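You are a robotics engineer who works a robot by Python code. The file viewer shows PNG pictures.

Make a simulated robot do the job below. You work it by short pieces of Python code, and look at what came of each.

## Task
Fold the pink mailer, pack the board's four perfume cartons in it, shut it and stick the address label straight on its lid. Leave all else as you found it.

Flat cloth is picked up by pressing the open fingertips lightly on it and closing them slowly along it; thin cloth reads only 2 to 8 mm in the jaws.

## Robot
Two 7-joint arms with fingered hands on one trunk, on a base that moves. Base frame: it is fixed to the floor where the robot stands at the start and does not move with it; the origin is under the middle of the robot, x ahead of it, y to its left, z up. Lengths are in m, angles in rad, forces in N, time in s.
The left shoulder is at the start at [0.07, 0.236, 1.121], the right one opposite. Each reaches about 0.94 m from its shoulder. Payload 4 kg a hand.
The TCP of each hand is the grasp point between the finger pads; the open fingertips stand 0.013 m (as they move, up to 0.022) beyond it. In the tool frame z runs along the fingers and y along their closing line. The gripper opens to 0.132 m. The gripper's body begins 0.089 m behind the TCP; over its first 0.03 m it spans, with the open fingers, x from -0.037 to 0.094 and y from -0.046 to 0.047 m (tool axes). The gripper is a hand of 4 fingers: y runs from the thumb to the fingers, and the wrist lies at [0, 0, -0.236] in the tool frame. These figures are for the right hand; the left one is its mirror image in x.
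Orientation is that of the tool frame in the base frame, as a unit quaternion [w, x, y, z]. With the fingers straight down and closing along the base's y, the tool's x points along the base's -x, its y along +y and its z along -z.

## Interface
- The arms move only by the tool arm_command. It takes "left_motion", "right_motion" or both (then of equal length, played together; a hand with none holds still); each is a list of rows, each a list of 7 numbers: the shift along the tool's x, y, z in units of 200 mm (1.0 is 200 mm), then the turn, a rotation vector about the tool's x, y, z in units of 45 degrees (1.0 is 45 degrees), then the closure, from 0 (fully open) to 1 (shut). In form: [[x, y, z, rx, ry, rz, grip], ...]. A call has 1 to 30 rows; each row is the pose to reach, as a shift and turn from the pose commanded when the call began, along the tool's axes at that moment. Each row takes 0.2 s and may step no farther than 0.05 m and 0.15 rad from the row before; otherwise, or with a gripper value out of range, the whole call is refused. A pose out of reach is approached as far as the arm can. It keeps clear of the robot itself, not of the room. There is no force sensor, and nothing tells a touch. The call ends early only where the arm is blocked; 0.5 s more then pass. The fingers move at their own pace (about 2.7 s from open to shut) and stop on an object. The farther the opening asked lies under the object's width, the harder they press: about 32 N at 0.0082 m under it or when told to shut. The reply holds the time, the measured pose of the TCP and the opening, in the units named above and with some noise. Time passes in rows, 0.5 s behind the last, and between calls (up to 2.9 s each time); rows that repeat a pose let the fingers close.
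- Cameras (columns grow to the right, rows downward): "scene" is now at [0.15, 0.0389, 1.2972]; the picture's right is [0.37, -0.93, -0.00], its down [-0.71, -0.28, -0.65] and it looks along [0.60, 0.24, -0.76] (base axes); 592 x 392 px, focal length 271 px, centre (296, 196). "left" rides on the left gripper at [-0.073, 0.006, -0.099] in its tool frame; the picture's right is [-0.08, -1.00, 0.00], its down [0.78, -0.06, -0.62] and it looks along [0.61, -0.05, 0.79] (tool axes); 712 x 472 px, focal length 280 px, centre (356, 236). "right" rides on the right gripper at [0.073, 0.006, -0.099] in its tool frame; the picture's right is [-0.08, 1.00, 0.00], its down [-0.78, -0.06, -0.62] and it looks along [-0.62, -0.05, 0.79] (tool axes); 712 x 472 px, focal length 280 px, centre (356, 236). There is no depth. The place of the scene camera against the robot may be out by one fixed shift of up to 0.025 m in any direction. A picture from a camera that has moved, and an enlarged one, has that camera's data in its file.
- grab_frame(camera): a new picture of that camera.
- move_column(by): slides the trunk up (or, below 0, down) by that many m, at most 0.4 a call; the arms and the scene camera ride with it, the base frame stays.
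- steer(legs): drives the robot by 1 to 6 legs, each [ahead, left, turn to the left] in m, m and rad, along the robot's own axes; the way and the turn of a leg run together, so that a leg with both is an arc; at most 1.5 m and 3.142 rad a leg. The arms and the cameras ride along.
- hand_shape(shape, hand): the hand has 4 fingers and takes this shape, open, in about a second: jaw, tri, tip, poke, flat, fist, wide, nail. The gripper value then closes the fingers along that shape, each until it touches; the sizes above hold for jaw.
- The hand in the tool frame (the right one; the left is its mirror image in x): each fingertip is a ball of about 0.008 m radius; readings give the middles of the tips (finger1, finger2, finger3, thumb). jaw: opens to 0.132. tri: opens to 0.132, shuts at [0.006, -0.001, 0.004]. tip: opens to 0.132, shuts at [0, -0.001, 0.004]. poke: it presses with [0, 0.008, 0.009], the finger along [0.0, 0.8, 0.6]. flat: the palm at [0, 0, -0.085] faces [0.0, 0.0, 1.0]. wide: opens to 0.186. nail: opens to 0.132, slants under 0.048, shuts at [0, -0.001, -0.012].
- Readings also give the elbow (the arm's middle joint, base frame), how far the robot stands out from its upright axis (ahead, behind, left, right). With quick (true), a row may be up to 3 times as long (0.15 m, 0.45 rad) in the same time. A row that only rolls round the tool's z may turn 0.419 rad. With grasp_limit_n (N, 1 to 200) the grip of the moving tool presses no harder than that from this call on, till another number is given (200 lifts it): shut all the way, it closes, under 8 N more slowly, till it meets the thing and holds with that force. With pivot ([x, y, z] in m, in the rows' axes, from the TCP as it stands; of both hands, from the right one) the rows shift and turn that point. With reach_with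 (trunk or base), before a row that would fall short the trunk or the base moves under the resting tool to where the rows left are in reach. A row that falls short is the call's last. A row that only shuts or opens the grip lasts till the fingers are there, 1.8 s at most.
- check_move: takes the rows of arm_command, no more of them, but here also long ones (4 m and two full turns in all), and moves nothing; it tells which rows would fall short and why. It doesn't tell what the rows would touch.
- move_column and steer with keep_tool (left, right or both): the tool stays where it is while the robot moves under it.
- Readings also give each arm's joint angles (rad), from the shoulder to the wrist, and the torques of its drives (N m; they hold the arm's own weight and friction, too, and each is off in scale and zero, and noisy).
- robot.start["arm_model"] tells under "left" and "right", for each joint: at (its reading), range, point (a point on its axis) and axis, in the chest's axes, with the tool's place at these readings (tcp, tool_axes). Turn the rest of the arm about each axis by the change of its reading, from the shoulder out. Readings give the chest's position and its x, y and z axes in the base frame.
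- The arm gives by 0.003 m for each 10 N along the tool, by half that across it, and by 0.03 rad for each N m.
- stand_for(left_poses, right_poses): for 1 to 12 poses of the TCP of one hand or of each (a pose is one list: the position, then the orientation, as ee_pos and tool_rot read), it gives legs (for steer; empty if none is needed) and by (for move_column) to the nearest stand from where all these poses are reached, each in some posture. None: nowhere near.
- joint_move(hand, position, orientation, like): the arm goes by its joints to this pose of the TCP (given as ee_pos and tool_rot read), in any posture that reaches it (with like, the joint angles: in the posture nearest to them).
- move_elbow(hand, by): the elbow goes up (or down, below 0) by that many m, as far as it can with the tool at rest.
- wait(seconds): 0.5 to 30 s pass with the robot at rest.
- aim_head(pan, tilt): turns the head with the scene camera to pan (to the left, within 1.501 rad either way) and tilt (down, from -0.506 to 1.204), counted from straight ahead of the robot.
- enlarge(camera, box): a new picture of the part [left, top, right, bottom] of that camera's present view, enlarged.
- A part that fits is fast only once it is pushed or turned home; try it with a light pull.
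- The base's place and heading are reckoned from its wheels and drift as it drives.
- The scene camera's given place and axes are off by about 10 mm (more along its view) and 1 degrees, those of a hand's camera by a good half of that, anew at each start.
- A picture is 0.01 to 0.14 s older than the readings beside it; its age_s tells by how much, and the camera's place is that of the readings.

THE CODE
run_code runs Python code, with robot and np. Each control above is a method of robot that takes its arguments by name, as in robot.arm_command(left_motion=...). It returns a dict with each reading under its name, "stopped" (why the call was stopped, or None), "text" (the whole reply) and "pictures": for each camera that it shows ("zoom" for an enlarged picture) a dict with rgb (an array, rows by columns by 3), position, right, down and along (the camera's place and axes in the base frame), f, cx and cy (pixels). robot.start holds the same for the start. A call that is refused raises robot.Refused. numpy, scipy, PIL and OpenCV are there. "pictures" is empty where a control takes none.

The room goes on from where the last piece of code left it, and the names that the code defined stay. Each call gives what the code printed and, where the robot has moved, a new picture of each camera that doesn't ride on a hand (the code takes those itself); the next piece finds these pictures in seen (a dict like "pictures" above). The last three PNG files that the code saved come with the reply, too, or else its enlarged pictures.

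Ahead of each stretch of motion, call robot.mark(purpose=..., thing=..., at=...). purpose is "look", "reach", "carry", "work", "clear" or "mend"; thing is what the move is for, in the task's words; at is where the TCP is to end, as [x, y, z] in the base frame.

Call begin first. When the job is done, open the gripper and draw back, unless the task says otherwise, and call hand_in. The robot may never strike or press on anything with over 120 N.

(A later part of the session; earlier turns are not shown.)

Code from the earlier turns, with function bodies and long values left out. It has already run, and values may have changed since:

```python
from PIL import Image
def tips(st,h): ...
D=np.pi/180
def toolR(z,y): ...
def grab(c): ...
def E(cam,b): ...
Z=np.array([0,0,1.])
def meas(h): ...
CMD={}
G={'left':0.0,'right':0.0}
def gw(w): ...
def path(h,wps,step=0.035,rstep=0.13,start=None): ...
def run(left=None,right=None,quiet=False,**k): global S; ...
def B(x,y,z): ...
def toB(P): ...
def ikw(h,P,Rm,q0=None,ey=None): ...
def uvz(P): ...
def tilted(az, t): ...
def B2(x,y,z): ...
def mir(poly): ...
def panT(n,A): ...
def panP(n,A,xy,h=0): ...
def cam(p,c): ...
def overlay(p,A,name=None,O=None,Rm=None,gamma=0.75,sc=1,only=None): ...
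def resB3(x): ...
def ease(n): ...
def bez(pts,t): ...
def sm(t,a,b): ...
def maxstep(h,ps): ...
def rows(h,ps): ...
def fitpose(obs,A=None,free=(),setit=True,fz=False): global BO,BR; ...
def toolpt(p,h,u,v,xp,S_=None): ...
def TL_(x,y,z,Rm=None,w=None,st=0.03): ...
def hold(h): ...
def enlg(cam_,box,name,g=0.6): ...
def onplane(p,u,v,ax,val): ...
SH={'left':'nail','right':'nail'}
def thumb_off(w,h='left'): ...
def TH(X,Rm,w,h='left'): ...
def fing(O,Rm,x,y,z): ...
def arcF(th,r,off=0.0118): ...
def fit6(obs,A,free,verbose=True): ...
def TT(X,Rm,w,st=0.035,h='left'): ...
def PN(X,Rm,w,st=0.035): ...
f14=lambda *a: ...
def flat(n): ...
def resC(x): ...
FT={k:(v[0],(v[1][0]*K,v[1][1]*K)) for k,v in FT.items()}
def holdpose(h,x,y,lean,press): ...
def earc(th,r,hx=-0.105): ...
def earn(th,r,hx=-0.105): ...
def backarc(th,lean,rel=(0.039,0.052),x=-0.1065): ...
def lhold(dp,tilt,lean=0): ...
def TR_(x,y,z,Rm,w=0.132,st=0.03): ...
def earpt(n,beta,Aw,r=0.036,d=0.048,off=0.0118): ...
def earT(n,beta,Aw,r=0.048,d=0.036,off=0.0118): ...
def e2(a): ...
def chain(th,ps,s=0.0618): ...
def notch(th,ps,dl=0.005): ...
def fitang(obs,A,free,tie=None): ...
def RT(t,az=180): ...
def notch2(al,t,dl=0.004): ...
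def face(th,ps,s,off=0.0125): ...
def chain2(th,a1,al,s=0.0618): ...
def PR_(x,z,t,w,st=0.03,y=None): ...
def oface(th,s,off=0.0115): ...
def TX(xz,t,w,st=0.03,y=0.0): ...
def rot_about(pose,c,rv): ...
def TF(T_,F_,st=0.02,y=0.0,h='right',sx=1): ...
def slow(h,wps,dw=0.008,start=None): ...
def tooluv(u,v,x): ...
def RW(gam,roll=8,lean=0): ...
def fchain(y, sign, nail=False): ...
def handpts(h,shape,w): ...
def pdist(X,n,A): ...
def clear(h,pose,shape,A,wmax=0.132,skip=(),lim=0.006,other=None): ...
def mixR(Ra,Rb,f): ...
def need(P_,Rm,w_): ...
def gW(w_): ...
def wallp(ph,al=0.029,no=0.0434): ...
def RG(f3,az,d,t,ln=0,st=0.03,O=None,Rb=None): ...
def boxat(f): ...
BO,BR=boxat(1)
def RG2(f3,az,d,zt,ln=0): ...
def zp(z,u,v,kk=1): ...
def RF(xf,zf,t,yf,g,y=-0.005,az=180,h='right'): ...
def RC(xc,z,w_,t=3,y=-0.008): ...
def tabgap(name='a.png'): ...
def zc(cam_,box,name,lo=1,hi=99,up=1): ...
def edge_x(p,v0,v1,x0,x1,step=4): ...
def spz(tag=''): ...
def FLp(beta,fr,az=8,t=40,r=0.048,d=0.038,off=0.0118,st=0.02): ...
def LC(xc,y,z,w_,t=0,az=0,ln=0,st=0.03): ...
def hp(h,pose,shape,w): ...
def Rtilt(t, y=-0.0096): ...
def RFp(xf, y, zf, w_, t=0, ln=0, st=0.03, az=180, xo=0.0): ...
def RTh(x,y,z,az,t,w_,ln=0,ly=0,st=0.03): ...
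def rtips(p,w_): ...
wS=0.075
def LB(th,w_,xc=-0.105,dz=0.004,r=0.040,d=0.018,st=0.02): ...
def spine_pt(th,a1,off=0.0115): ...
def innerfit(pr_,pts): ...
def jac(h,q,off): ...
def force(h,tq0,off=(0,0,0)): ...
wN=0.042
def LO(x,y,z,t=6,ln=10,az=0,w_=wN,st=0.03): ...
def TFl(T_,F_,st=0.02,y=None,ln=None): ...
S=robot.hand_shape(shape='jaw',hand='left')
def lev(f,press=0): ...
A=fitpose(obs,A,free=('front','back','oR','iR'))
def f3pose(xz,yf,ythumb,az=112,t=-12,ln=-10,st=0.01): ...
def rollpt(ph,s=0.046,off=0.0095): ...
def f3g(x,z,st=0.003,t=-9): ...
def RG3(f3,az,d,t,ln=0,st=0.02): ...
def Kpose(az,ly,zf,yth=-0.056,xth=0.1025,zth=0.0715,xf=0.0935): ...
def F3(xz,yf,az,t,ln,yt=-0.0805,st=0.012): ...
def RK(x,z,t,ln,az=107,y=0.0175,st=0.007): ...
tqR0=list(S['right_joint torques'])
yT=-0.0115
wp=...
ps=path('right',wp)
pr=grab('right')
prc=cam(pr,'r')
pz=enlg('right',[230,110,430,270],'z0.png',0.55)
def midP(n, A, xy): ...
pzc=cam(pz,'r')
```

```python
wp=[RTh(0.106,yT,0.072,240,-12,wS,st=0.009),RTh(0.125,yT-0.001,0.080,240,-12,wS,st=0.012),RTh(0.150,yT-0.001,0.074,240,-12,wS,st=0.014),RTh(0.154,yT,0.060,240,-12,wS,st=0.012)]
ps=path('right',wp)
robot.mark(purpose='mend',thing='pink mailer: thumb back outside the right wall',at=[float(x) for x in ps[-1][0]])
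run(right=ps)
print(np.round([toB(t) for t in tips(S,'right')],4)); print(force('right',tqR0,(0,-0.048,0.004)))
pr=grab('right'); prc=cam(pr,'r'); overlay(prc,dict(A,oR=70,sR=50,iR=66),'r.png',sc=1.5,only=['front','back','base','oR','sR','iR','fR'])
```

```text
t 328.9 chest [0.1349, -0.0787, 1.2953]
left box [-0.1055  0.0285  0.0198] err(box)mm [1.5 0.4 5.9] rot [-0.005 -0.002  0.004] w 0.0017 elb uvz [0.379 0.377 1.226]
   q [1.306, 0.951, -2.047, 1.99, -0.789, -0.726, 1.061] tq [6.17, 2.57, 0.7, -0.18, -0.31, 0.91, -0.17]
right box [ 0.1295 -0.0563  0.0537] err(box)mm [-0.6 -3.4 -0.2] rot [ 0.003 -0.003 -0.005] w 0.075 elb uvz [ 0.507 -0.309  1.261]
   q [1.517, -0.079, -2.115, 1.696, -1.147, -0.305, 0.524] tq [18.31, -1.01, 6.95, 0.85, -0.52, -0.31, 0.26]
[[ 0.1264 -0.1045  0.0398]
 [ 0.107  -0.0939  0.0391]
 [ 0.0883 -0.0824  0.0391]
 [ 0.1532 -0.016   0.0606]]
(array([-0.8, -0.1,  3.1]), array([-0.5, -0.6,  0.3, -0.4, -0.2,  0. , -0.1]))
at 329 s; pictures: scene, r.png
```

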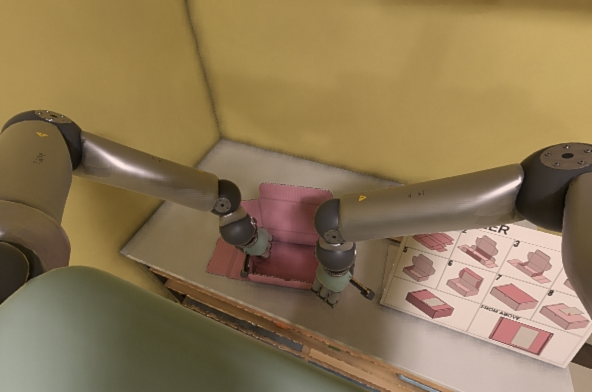

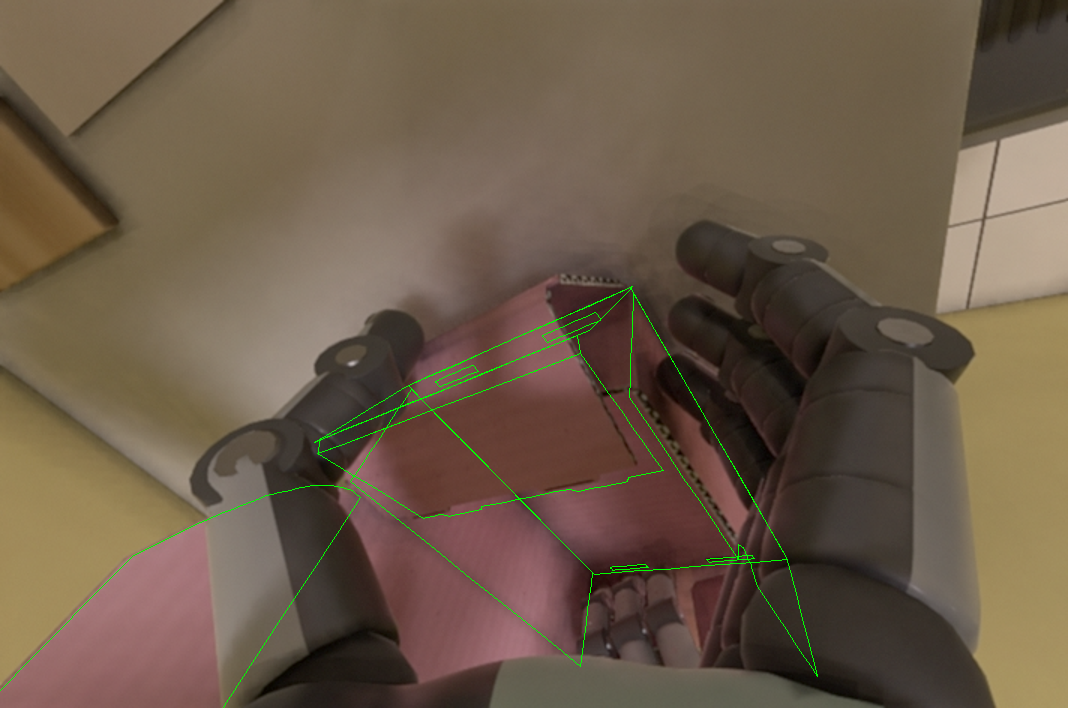

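```python
yT=-0.0105
wp=[RTh(0.150,yT,0.054,240,-12,wS,st=0.007)]
for th,a1 in ((70,44),(78,44),(85,44)):
    x,z=spine_pt(th,a1); wp.append(RTh(x,yT,z-0.003,240,-12,wS,st=0.009))
wp+=[RTh(0.113,yT,0.0685,240,-12,wS,st=0.004),RTh(0.108,yT,0.068,240,-12,wS,st=0.003)]
ps=path('right',wp)
robot.mark(purpose='work',thing='pink mailer: right side wall up, press the spine down',at=[float(x) for x in ps[-1][0]])
run(right=ps)
print(np.round([toB(t) for t in tips(S,'right')],4)); print(force('right',tqR0,(0,-0.048,0.004)))
pr=grab('right'); prc=cam(pr,'r'); overlay(prc,dict(A,sR=60,iR=60),'r.png',sc=1.5,only=['front','back','base','oR','sR','iR','fR'])
pz=enlg('right',[230,110,430,270],'z0.png',0.55)
```

```text
t 331.6 chest [0.135, -0.0783, 1.2922]
left box [-0.1054  0.0286  0.0198] err(box)mm [1.6 0.5 5.9] rot [-0.004 -0.001  0.006] w 0.0017 elb uvz [0.379 0.374 1.22 ]
   q [1.311, 0.955, -2.044, 1.997, -0.799, -0.726, 1.07] tq [5.58, 1.38, 1.6, 0.46, -0.14, 1.27, -0.21]
right box [ 0.0854 -0.0518  0.0626] err(box)mm [1.3 0.1 0.7] rot [ 0.01  -0.01  -0.013] w 0.0762 elb uvz [ 0.496 -0.264  1.261]
   q [1.524, -0.202, -2.082, 1.607, -1.194, -0.251, 0.574] tq [16.28, -3.74, 9.88, 0.52, 1.65, -0.76, -0.01]
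[[ 0.0821 -0.0998  0.0484]
 [ 0.0628 -0.0891  0.0476]
 [ 0.0434 -0.0771  0.0476]
 [ 0.1098 -0.0098  0.0696]]
(array([-7.8,  2.2, -0.4]), array([-1.5, -0.5,  0.9, -0.7, -0.3, -0.1,  0. ]))
at 332 s; pictures: scene, r.png, z0.png
```

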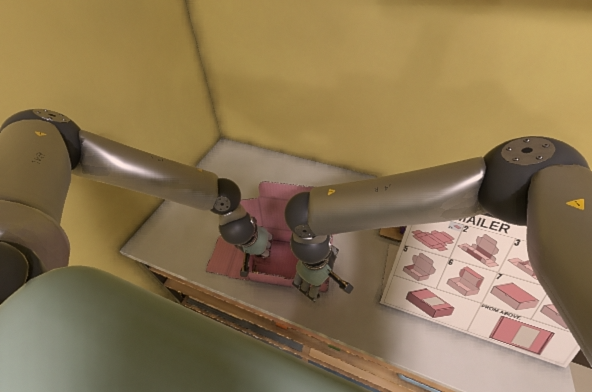

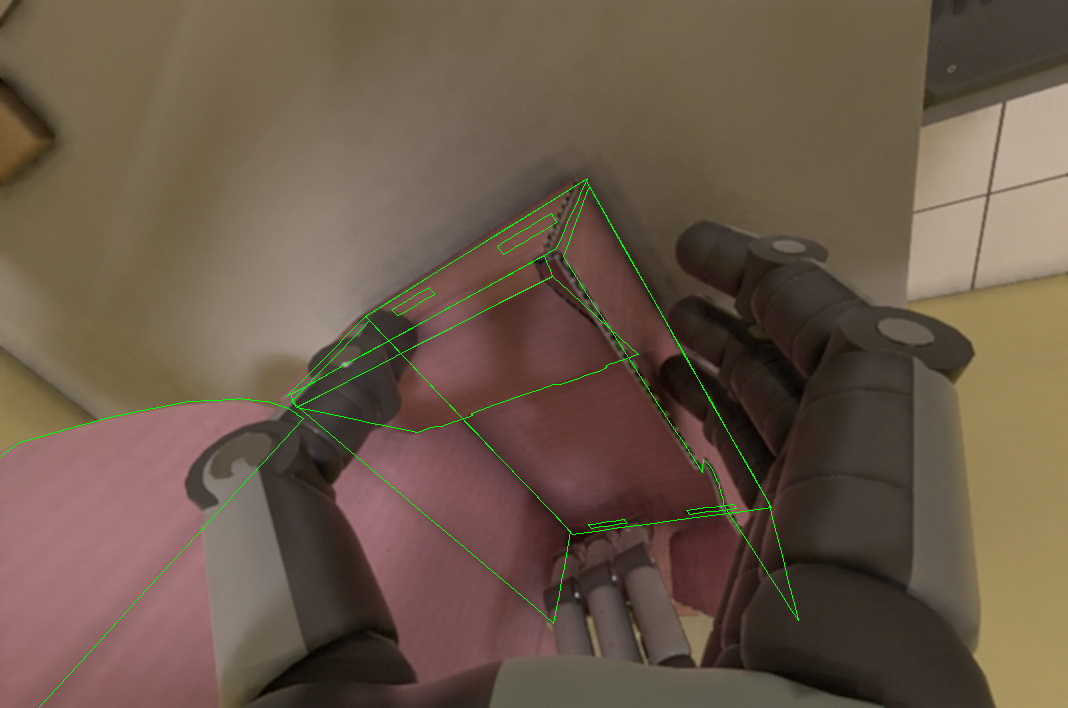

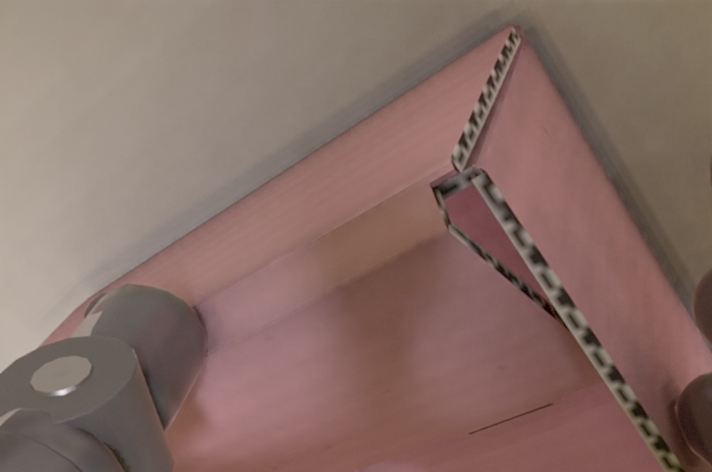

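```python
wp=[RTh(0.103,-0.012,0.064,240,-12,wS,st=0.003),RTh(0.099,-0.0135,0.054,240,-12,wS,st=0.004)]
ps=path('right',wp)
run(right=ps+[ps[-1]]*2)
print(np.round([toB(t) for t in tips(S,'right')],4)); print(force('right',tqR0,(0,-0.048,0.004)))
pr=grab('right'); prc=cam(pr,'r'); overlay(prc,dict(A,sR=90,iR=62),'r.png',sc=1.5,only=['front','back','base','oR','sR','iR','fR'])
pz=enlg('right',[230,110,430,270],'z0.png',0.55)
```

```text
t 333.7 chest [0.133, -0.0799, 1.2915]
left box [-0.1055  0.0285  0.0198] err(box)mm [1.5 0.4 5.9] rot [-0.004  0.001  0.006] w 0.0017 elb uvz [0.376 0.377 1.222]
   q [1.311, 0.951, -2.044, 1.99, -0.798, -0.723, 1.066] tq [6.13, 1.28, 1.5, 1.82, -0.08, 1.56, -0.18]
right box [ 0.0813 -0.0525  0.0586] err(box)mm [ 6.2  2.4 10.7] rot [ 0.048 -0.029 -0.028] w 0.0763 elb uvz [ 0.493 -0.252  1.256]
   q [1.504, -0.241, -2.096, 1.583, -1.216, -0.29, 0.618] tq [7.93, -6.38, 7.99, 1.28, 5.84, 0.6, -0.44]
[[ 0.0775 -0.0999  0.0425]
 [ 0.0583 -0.0889  0.0417]
 [ 0.0391 -0.0766  0.0418]
 [ 0.1079 -0.0089  0.0695]]
(array([-15.9,   5.6, -25.6]), array([-0.7, -0.5,  0.5, -0.7, -0.2,  0. , -0. ]))
at 334 s; pictures: scene, r.png, z0.png
```

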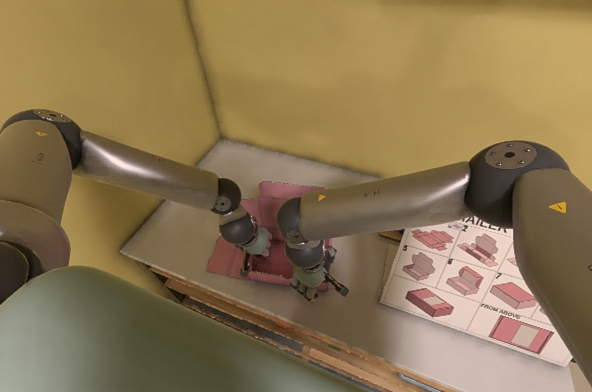

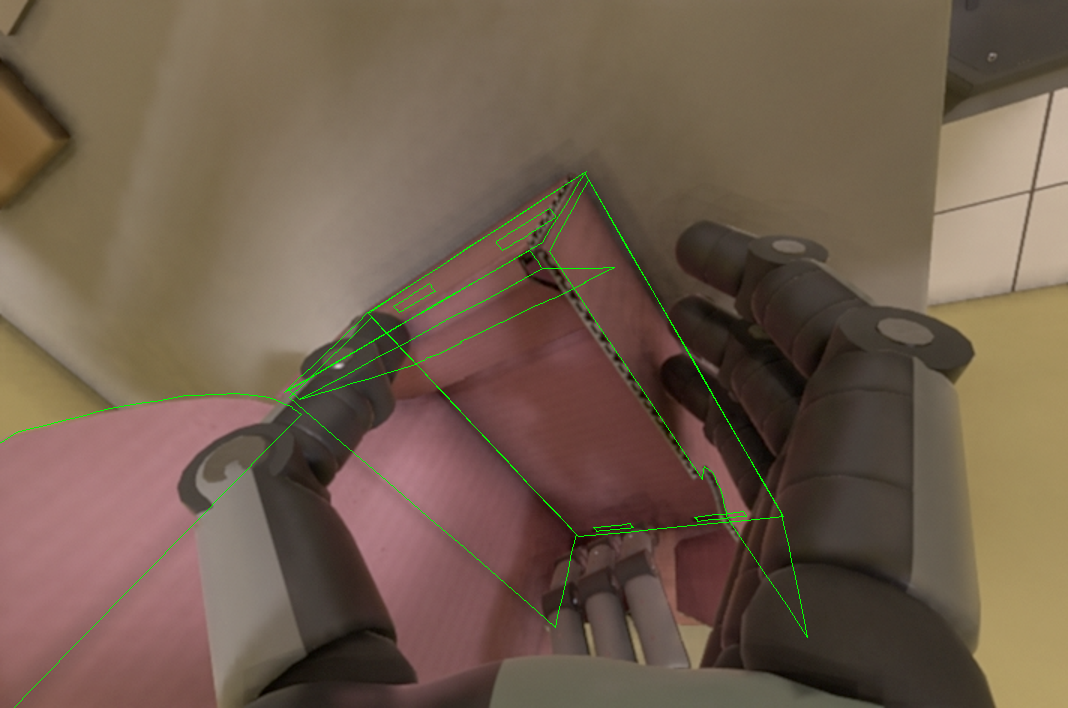

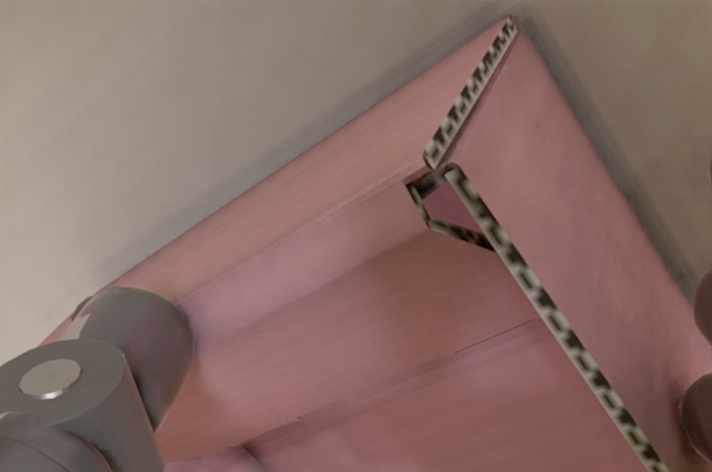

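```python
BO=B(0.001,0,0)
A.update(sR=72,iR=63,front=87,back=85,eBL=70,eFL=82)
def lean_of(Rm): z=-(BR.T@Rm)[:,2]; return np.round([np.arctan2(z[0],z[2])/D,np.arctan2(z[1],z[2])/D],1)
def Rlean(az,lx,ly_):
    up=np.array([np.tan(lx*D),np.tan(ly_*D),1.0]); return BR@toolR(-up,(np.cos(az*D),np.sin(az*D),0))
print('now lean',lean_of(meas('right')[1]),lean_of(CMD['right'][1]))
def RB(x,y,z,az,lx,ly_,st=0.004):
    Rm=Rlean(az,lx,ly_); return (TH(B(x,y,z),Rm,wS,'right'),Rm,gw(wS),st)
q=S['right_joint angles']
for az,lx,ly_ in ((300,-16,-20),(320,-16,-20),(335,-16,-20),(335,-22,-20),(320,-22,-24)):
    p=RB(0.1045,-0.010,0.070,az,lx,ly_); q,ep,er,pts=ikw('right',p[0],p[1],q)
    pl_=LO(0.093,0.012,0.026,5,4)
    XL,RL,NL=hp('left',pl_,'nail',wN); XR,RR,NR=hp('right',p,'jaw',wS)
    d=np.linalg.norm(XL[:,None]-XR[None],axis=2)-RL[:,None]-RR[None]; i,j=np.unravel_index(d.argmin(),d.shape)
    print(az,lx,ly_,np.round(q,2),round(ep,4),NL[i],NR[j],round(d[i,j]*1000),clear('right',p[:3],'jaw',A,skip=('sR','oR','iR','eFR','eBR')),rtips(p,wS)[:3,2])
print(clear('left',pl_[:3],'nail',A,skip=('iR',)))
```

```text
now lean [ -8.1 -13. ] [ -6.1 -10.4]
300 -16 -20 [ 1.55 -0.26 -2.18  1.67 -1.3  -0.37 -0.35] 0.0 f1_1 th2 21 [] [0.0648 0.0557 0.0466]
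320 -16 -20 [ 1.57 -0.23 -2.18  1.68 -1.29 -0.36 -0.7 ] 0.0 f1_1 th2 21 [] [0.0777 0.068  0.0583]
335 -16 -20 [ 1.59 -0.21 -2.18  1.68 -1.28 -0.35 -0.96] 0.0 f1_1 th2 21 [] [0.0868 0.0773 0.0678]
335 -22 -20 [ 1.6  -0.32 -2.21  1.6  -1.34 -0.26 -0.9 ] 0.0 f1_1 th2 21 [] [0.095  0.0847 0.0744]
320 -22 -24 [ 1.56 -0.35 -2.23  1.63 -1.37 -0.35 -0.6 ] 0.0 f1_1 th2 21 [] [0.0826 0.0707 0.0589]
[('eFR', 'f1_2', 4), ('eBR', 'f3_2', 4)]
at 334 s; pictures: none, as the robot has not moved
```

```python
c0=toB(CMD['right'][0]+CMD['right'][1]@thumb_off(wS,'right')); print(c0)
c1=np.array([0.1040,-0.0115,0.058]); l0=lean_of(CMD['right'][1])
ps=[]
for f in np.linspace(0,1,12)[1:]:
    c=c0+(c1-c0)*f; ps.append(RB(*c,240+85*f,l0[0]+(-20-l0[0])*f,l0[1]+(-18-l0[1])*f)[:3])
print(maxstep('right',ps))
robot.mark(purpose='work',thing='pink mailer: keep the right spine pressed, make room',at=[float(x) for x in ps[-1][0]])
run(right=ps+[ps[-1]])
print(np.round([toB(t) for t in tips(S,'right')],4),lean_of(meas('right')[1])); print(force('right',tqR0,(0,-0.048,0.004)))
pr=grab('right'); prc=cam(pr,'r'); overlay(prc,A,'r.png',sc=1.5,only=['front','back','base','oR','sR','iR','fR'])
psn=enlg('scene',[235,215,365,305],'s.png',0.7)
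```

```text
[ 0.098  -0.0135  0.054 ]
(np.float64(0.007308486786004274), np.float64(0.14428005033808267))
t 336.9 chest [0.1351, -0.0787, 1.2922]
left box [-0.1067  0.0284  0.0197] err(box)mm [1.3 0.3 5.8] rot [-0.004  0.002  0.004] w 0.0017 elb uvz [0.378 0.376 1.223]
   q [1.318, 0.953, -2.053, 1.997, -0.798, -0.724, 1.07] tq [5.73, 2.12, 1.41, 0.71, -0.15, 1.29, -0.14]
right box [ 0.1399 -0.0338  0.077 ] err(box)mm [-0.7  8.  11. ] rot [ 0.05   0.023 -0.025] w 0.0679 elb uvz [ 0.487 -0.233  1.286]
   q [1.607, -0.302, -2.215, 1.644, -1.302, -0.293, -0.695] tq [0.53, -4.37, 4.82, 6.38, 3.75, 3.95, -0.76]
[[ 0.1881 -0.0455  0.0847]
 [ 0.1768 -0.0614  0.0742]
 [ 0.1635 -0.0763  0.0635]
 [ 0.1085 -0.0074  0.0721]] [-19.4 -20.2]
(array([ -5.8,  -8.2, -28.8]), array([-1.4,  0.2,  1. , -0.7, -0.3, -0. , -0.1]))
at 337 s; pictures: scene, r.png, s.png
```

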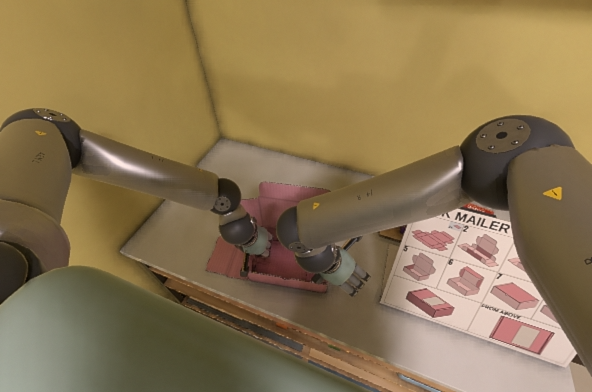

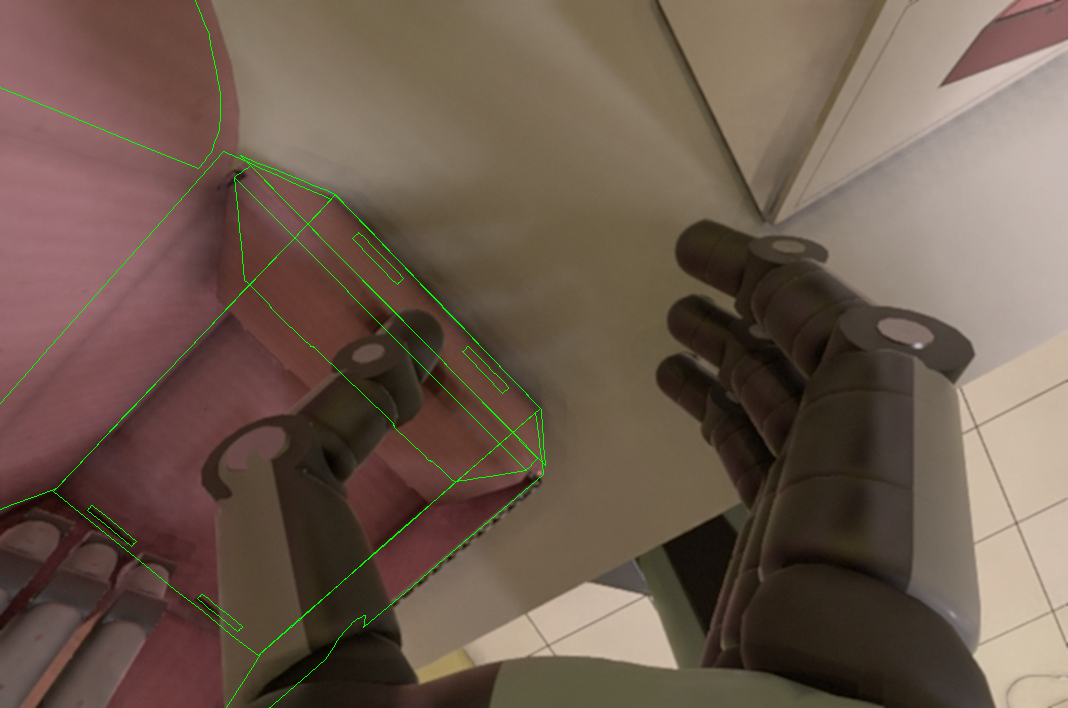

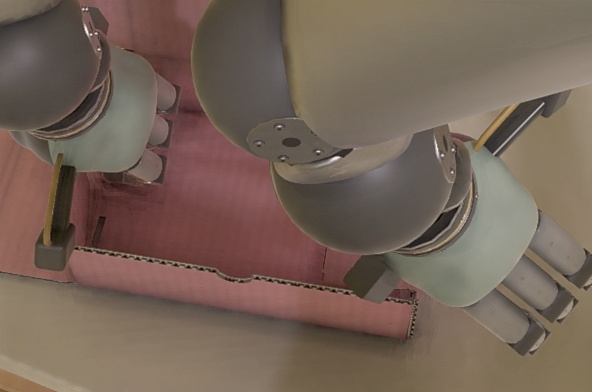

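```python
def LOp(ph,s=0.047,dz=0.003,t=0,st=0.008,dx=0.0):
    C=np.array([np.interp(ph,[0,20,52],[0.1018,0.1022,0.1025]),0.064]); c=C+s*np.array([-np.sin(ph*D),-np.cos(ph*D)])+0.0095*np.array([-np.cos(ph*D),np.sin(ph*D)])
    return LO(c[0]+dx,0.004,c[1]+dz,t,3,st=st)
pf=LO(0.054,0.004,0.058,2,3,st=0.016)
robot.mark(purpose='reach',thing='pink mailer: face of the right inner wall',at=[float(x) for x in pf[0]])
P0,R0=CMD['left']
pR=RB(0.1040,-0.009,0.058,325,-20,-18)[:3]
run(left=[(P0+Z*0.006,R0,1.0),(P0+Z*0.012,R0,gw(0.012))],right=[pR],quiet=True)
S=robot.hand_shape(shape='nail',hand='left'); SH['left']='nail'; G['left']=0.0
P0,R0=CMD['left']
w1=(P0+BR@np.array([0.004,-0.012,0.06]),mixR(R0,pf[1],0.7),gw(0.09),0.03)
w2=LO(0.045,0.004,0.088,2,3,w_=0.05,st=0.03)
ps=path('left',[w1,w2,pf])
A.update(sR=60,iR=66,back=82,front=85)
Rnow=('right',(*meas('right'),G['right']),'jaw',0.132)
print([c for c in [clear('left',p,'nail',A,other=Rnow) for p in ps] if c])
run(left=ps)
tqL0=list(S['left_joint torques'])
print(np.round([toB(t) for t in tips(S,'left')],4))
print(np.round([toB(t) for t in tips(S,'right')],4)); print(force('right',tqR0,(0,-0.048,0.004)))
pr=grab('right'); prc=cam(pr,'r'); overlay(prc,A,'r.png',sc=1.5,only=['front','back','base','oR','sR','iR','fR'])
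pl=grab('left'); plc=cam(pl,'l'); overlay(plc,A,'l.png',sc=1.5,only=['front','back','base','iR','sR'])
```

```text
[]
t 342.3 chest [0.1348, -0.0777, 1.2935]
left box [-0.0475  0.0063  0.0402] err(box)mm [-1.4  1.6 -4.3] rot [-0.002  0.007 -0.002] w 0.0444 elb uvz [0.429 0.332 1.232]
   q [1.379, 0.773, -1.946, 1.887, -1.079, -0.328, 1.274] tq [16.04, 2.14, 7.89, 2.23, 0.18, -0.03, -0.08]
right box [ 0.1379 -0.0339  0.0781] err(box)mm [-2.8  5.3 12.1] rot [ 0.046  0.037 -0.011] w 0.0751 elb uvz [ 0.49  -0.236  1.286]
   q [1.606, -0.297, -2.215, 1.653, -1.285, -0.304, -0.705] tq [3.13, -1.94, 0.15, 3.79, 1.7, 3.21, -0.64]
[[ 0.0541 -0.0186  0.0538]
 [-0.023   0.0047  0.0524]
 [ 0.053   0.0288  0.0553]
 [-0.0797  0.0059  0.0485]]
[[ 0.1863 -0.0449  0.0852]
 [ 0.1751 -0.061   0.0749]
 [ 0.1619 -0.0762  0.0644]
 [ 0.1012 -0.004   0.0726]]
(array([  0.2,  -1.8, -32.1]), array([-1.1, -1.2,  0.2, -0.7, -0.5, -0.2, -0.2]))
at 342 s; pictures: scene, r.png, l.png
```

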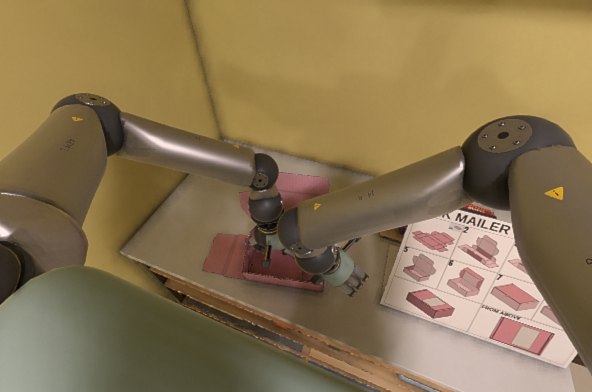

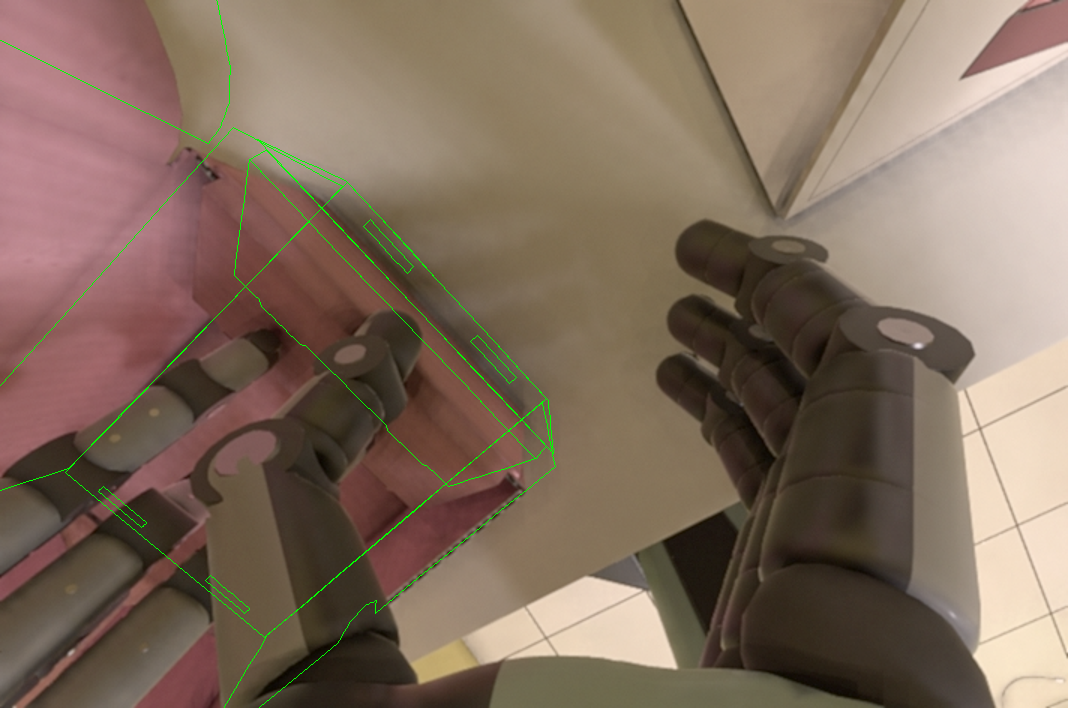

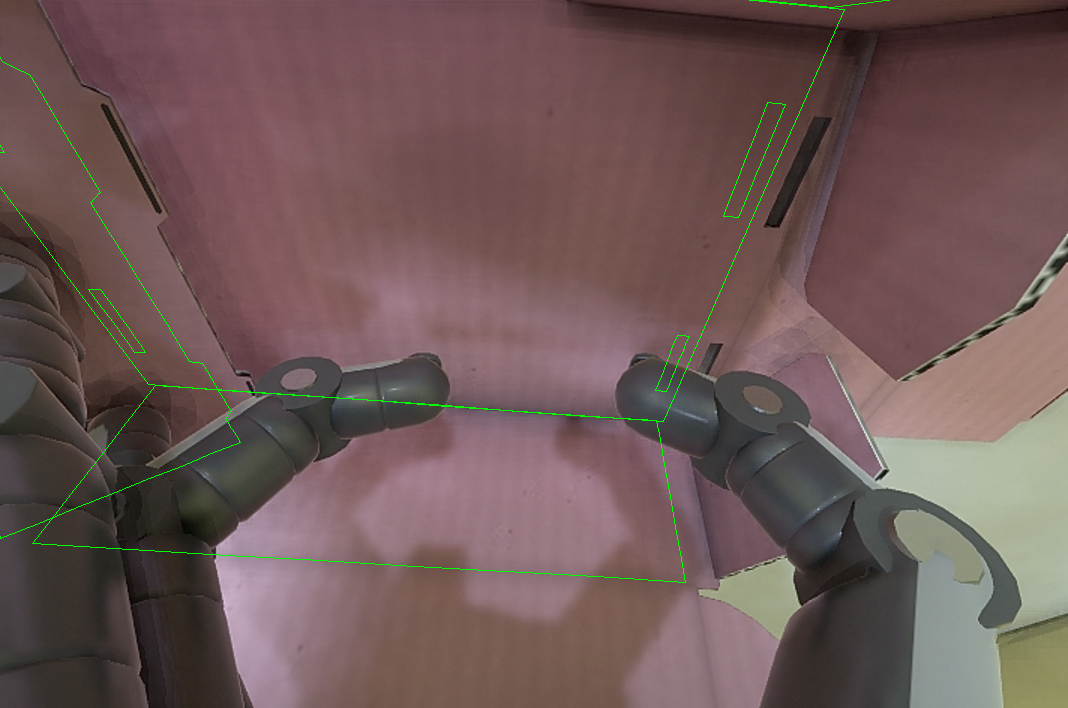

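```python
print(A)
print(BO, uvz(BO))
```

```text
{'front': 85, 'eFL': 82, 'eFR': 90, 'back': 82, 'eBL': 70, 'lid': np.float64(-3.5629732945953068), 'eBR': 90, 'oR': 90, 'sR': 60, 'iR': 66}
[0.4838 0.2513 0.7533] [0.543 0.044 0.753]
at 342 s; pictures: none, as the robot has not moved
```

```python
pl=grab('left'); pr=grab('right'); ps=grab('scene')
print(list(FT.keys()))
print({k:FT[k] for k in FT})
def up(p,name,sc=1.5,g=0.75):
    im=Image.fromarray(np.clip((p['rgb']/255.)**g*255,0,255).astype(np.uint8)); im=im.resize((int(im.width*sc),int(im.height*sc)),Image.BICUBIC); im.save(name)
up(pl,'a.png'); up(pr,'b.png'); up(ps,'c.png',2)
```

```text
['sFR', 'sBR', 'sFL', 'sBL', 'iFR', 'iBR', 'iFL', 'iBL', 'cFR', 'cFL', 'cBR', 'cBL', 'fR', 'fL', 'wFR', 'wFL', 'eFL1', 'eFL2', 'nR', 'nL', 'eFL0', 'eFR1', 'eFR2', 'eBR1', 'eBR2', 'hR', 'hL', 'lidL', 'lidR', 'eBL1', 'eBL2']
{'sFR': ('base', (np.float64(0.10153408447056618), np.float64(-0.03613418888511326))), 'sBR': ('base', (np.float64(0.10153408447056618), np.float64(0.03613418888511326))), 'sFL': ('base', (np.float64(-0.10153408447056618), np.float64(-0.03613418888511326))), 'sBL': ('base', (np.float64(-0.10153408447056618), np.float64(0.03613418888511326))), 'iFR': ('iR', (np.float64(0.23731103664493117), np.float64(-0.06241359898337746))), 'iBR': ('iR', (np.float64(0.23731103664493117), np.float64(0.06241359898337746))), 'iFL': ('iL', (np.float64(-0.23731103664493117), np.float64(-0.06241359898337746))), 'iBL': ('iL', (np.float64(-0.23731103664493117), np.float64(0.06241359898337746))), 'cFR': ('base', (np.float64(0.10651124547402531), np.float64(-0.06968025404842779))), 'cFL': ('base', (np.float64(-0.10651124547402531), np.float64(-0.06968025404842779))), 'cBR': ('base', (np.float64(0.10651124547402531), np.float64(0.06968025404842779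))), 'cBL': ('base', (np.float64(-0.10651124547402531), np.float64(0.06968025404842779))), 'fR': ('fR', (np.float64(0.15080797840481153), np.float64(0.23741057986500033))), 'fL': ('fL', (np.float64(-0.15080797840481153), np.float64(0.23741057986500033))), 'wFR': ('front', (np.float64(0.10501809717298757), np.float64(-0.12990390219028322))), 'wFL': ('front', (np.float64(-0.10501809717298757), np.float64(-0.12990390219028322))), 'eFL1': ('eFL', (np.float64(-0.16922347411761032), np.float64(-0.11248383867817627))), 'eFL2': ('eFL', (np.float64(-0.14433766910031468), np.float64(-0.12542445728717))), 'nR': ('front', (np.float64(0.01094975420761008), np.float64(-0.13040161829062913))), 'nL': ('front', (np.float64(-0.01094975420761008), np.float64(-0.13040161829062913))), 'eFL0': ('eFL', (np.float64(-0.16773032581657257), np.float64(-0.07266655065050324))), 'eFR1': ('eFR', (np.float64(0.16922347411761032), np.float64(-0.11248383867817627))), 'eFR2': ('eFR', (np.float64(0.14433766910031468), np.float64(-0.12542445728717))), 'eBR1': ('eBR', (0.169, 0.1125)), 'eBR2': ('eBR', (0.1443, 0.1255)), 'hR': ('back', (0.0975, 0.131)), 'hL': ('back', (-0.0975, 0.131)), 'lidL': ('lid', (-0.0965, 0.263)), 'lidR': ('lid', (0.0965, 0.263)), 'eBL1': ('eBL', (-0.169, 0.1125)), 'eBL2': ('eBL', (-0.1443, 0.1255))}
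at 342 s; pictures: a.png, b.png, c.png
```

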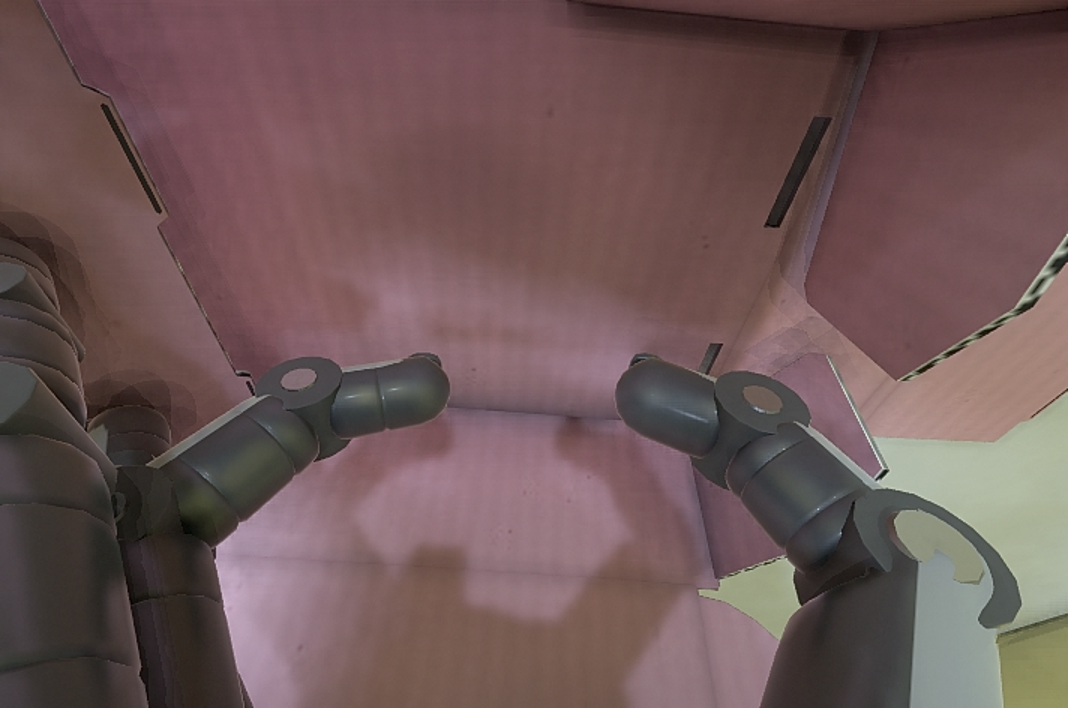

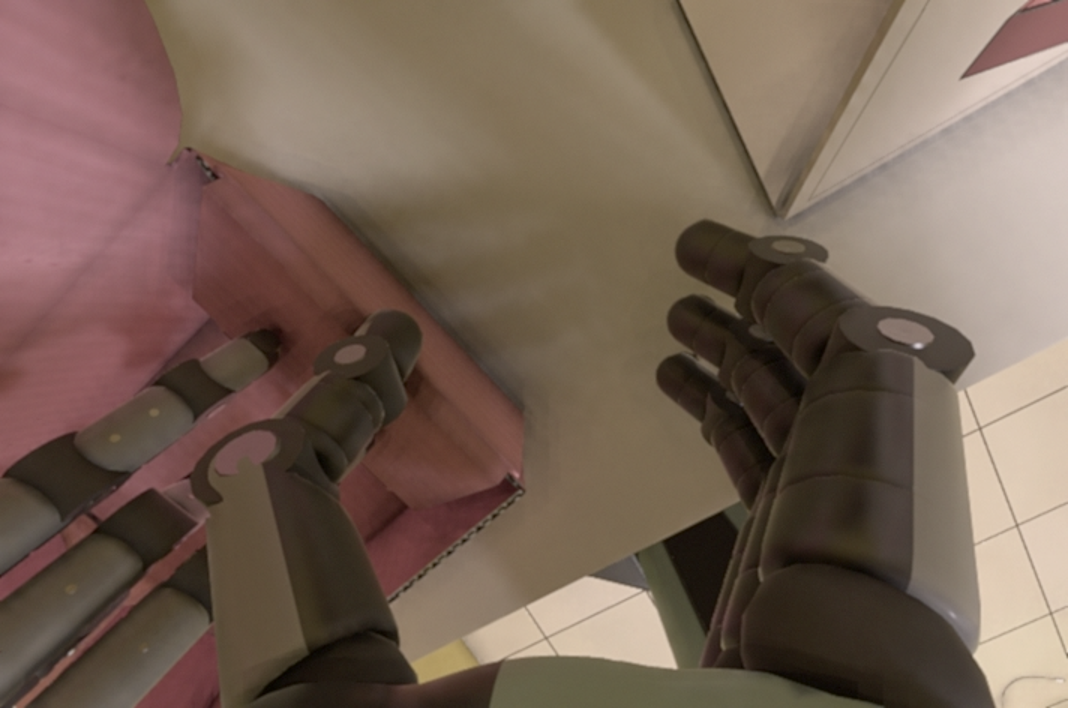

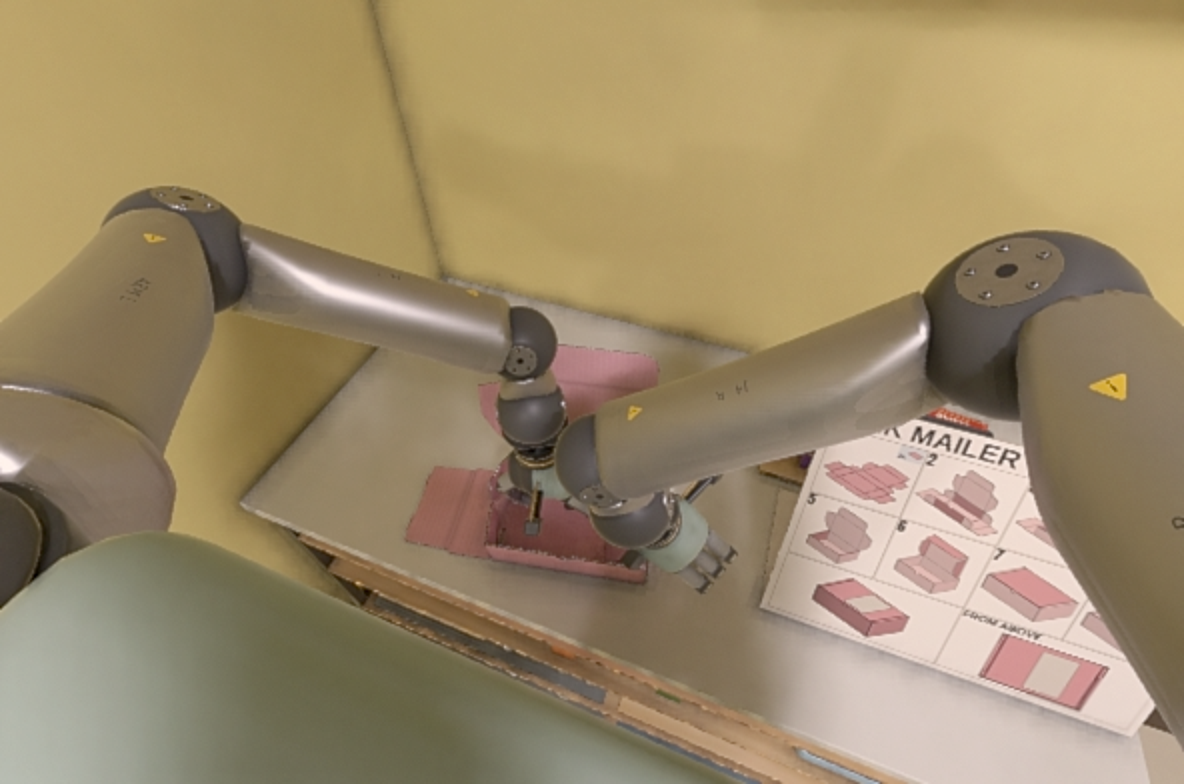

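```python
k=1.5
pl_=cam(pl,'l'); pr_=cam(pr,'r'); ps_=cam(ps,'s')
obs=[(('base',(-0.1015,-0.0505)),pl_,823/k,118/k),(('base',(-0.1015,-0.0225)),pl_,772/k,226/k),(('base',(-0.1015,0.0225)),pl_,717/k,345/k),
 ('hL',pl_,718/k,590/k),('wFR',pr_,522/k,487/k),('iFR',pr_,408/k,507/k),('iBR',pr_,192/k,298/k),('hR',pr_,187/k,152/k)]
A1=fitpose(obs,A,free=('front','back','iR','sR'),setit=False)
A1=fitpose(obs[:4]+obs[4:5]+obs[7:],A,free=('front','back'),setit=False)
```

```text
pose uvz [0.544 0.058 0.753] yaw rel table 12.7 shift(box) [-13.5   3.9  -0. ] {'front': 82.2, 'back': 82.6, 'iR': 23.0, 'sR': 95.6} res mm [0.6 0.6 0.4 4.1 2.3 1.5 0.9 5.3]
pose uvz [0.544 0.058 0.753] yaw rel table 12.6 shift(box) [-13.5   3.4   0. ] {'front': 82.8, 'back': 82.1} res mm [0.3 0.4 0.4 4.2 2.2 5.2]
at 342 s; pictures: none, as the robot has not moved
```

```python
obs=[(('base',(-0.1015,-0.0505)),pl_,823/k,118/k),(('base',(-0.1015,-0.0225)),pl_,772/k,226/k),(('base',(-0.1015,0.0225)),pl_,717/k,345/k),
 (('back',(-0.103,0.131)),pl_,718/k,590/k),('wFR',pr_,522/k,487/k),('iFR',pr_,408/k,507/k),('iBR',pr_,192/k,298/k),(('back',(0.103,0.131)),pr_,187/k,152/k)]
A=fitpose(obs,A,free=('front','back','iR','sR','oR'),setit=True)
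overlay(pl_,A,'a.png',sc=1.5); overlay(pr_,A,'b.png',sc=1.5); overlay(ps_,A,'c.png',sc=2)
print(toB(tips(S,'left'))); print(toB(tips(S,'right')))
print(force('right',tqR0,(0,-0.048,0.004)), force('left',tqL0,(0,0.1,-0.01)))
```

```text
pose uvz [0.544 0.058 0.753] yaw rel table 12.4 shift(box) [-13.8   3.8  -0. ] {'front': 82.6, 'back': 81.3, 'iR': 62.8, 'sR': 57.1, 'oR': 93.1} res mm [1.1 1.  0.6 0.6 1.7 1.4 0.9 0.3]
[[ 0.0678 -0.0228  0.0538]
 [-0.0092  0.001   0.0524]
 [ 0.067   0.0245  0.0553]
 [-0.0659  0.0026  0.0485]]
[[ 0.1997 -0.0502  0.0852]
 [ 0.1884 -0.0661  0.0749]
 [ 0.1751 -0.0812  0.0644]
 [ 0.1149 -0.0086  0.0726]]
(array([  0.2,  -1.8, -32.1]), array([-1.1, -1.2,  0.2, -0.7, -0.5, -0.2, -0.2])) (array([0., 0., 0.]), array([0., 0., 0., 0., 0., 0., 0.]))
at 342 s; pictures: a.png, b.png, c.png
```

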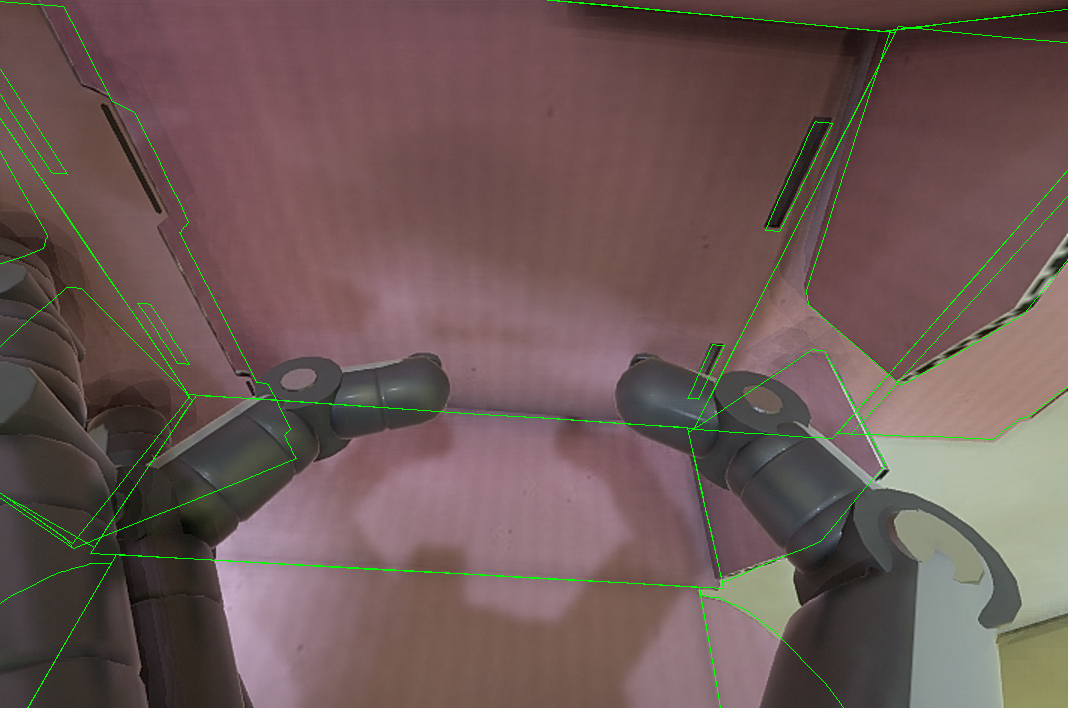

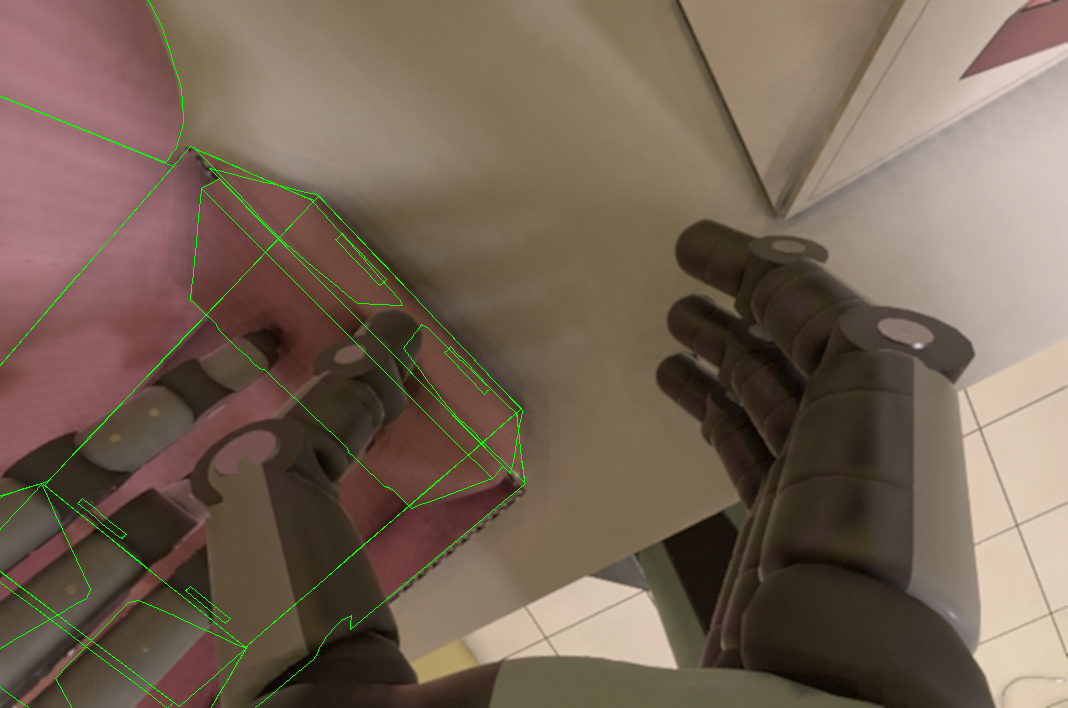

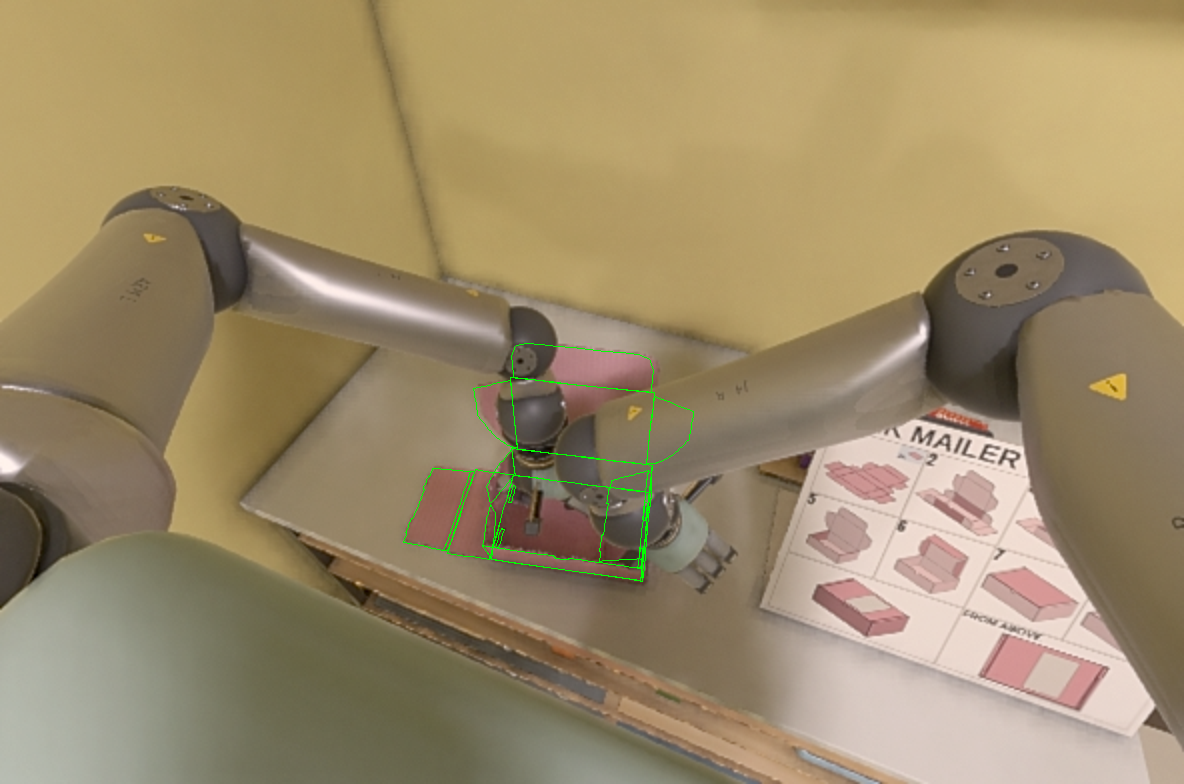

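```python
z1=E('right',[200,170,380,350]); z2=E('right',[95,80,255,240]); z3=E('left',[0,30,220,300])
for z,n in ((z1,'a.png'),(z2,'b.png'),(z3,'c.png')):
    up(z,n,1.0,0.6); print(z['rgb'].shape)
```

```text
(472, 712, 3)
(472, 712, 3)
(472, 712, 3)
at 342 s; pictures: a.png, b.png, c.png
```

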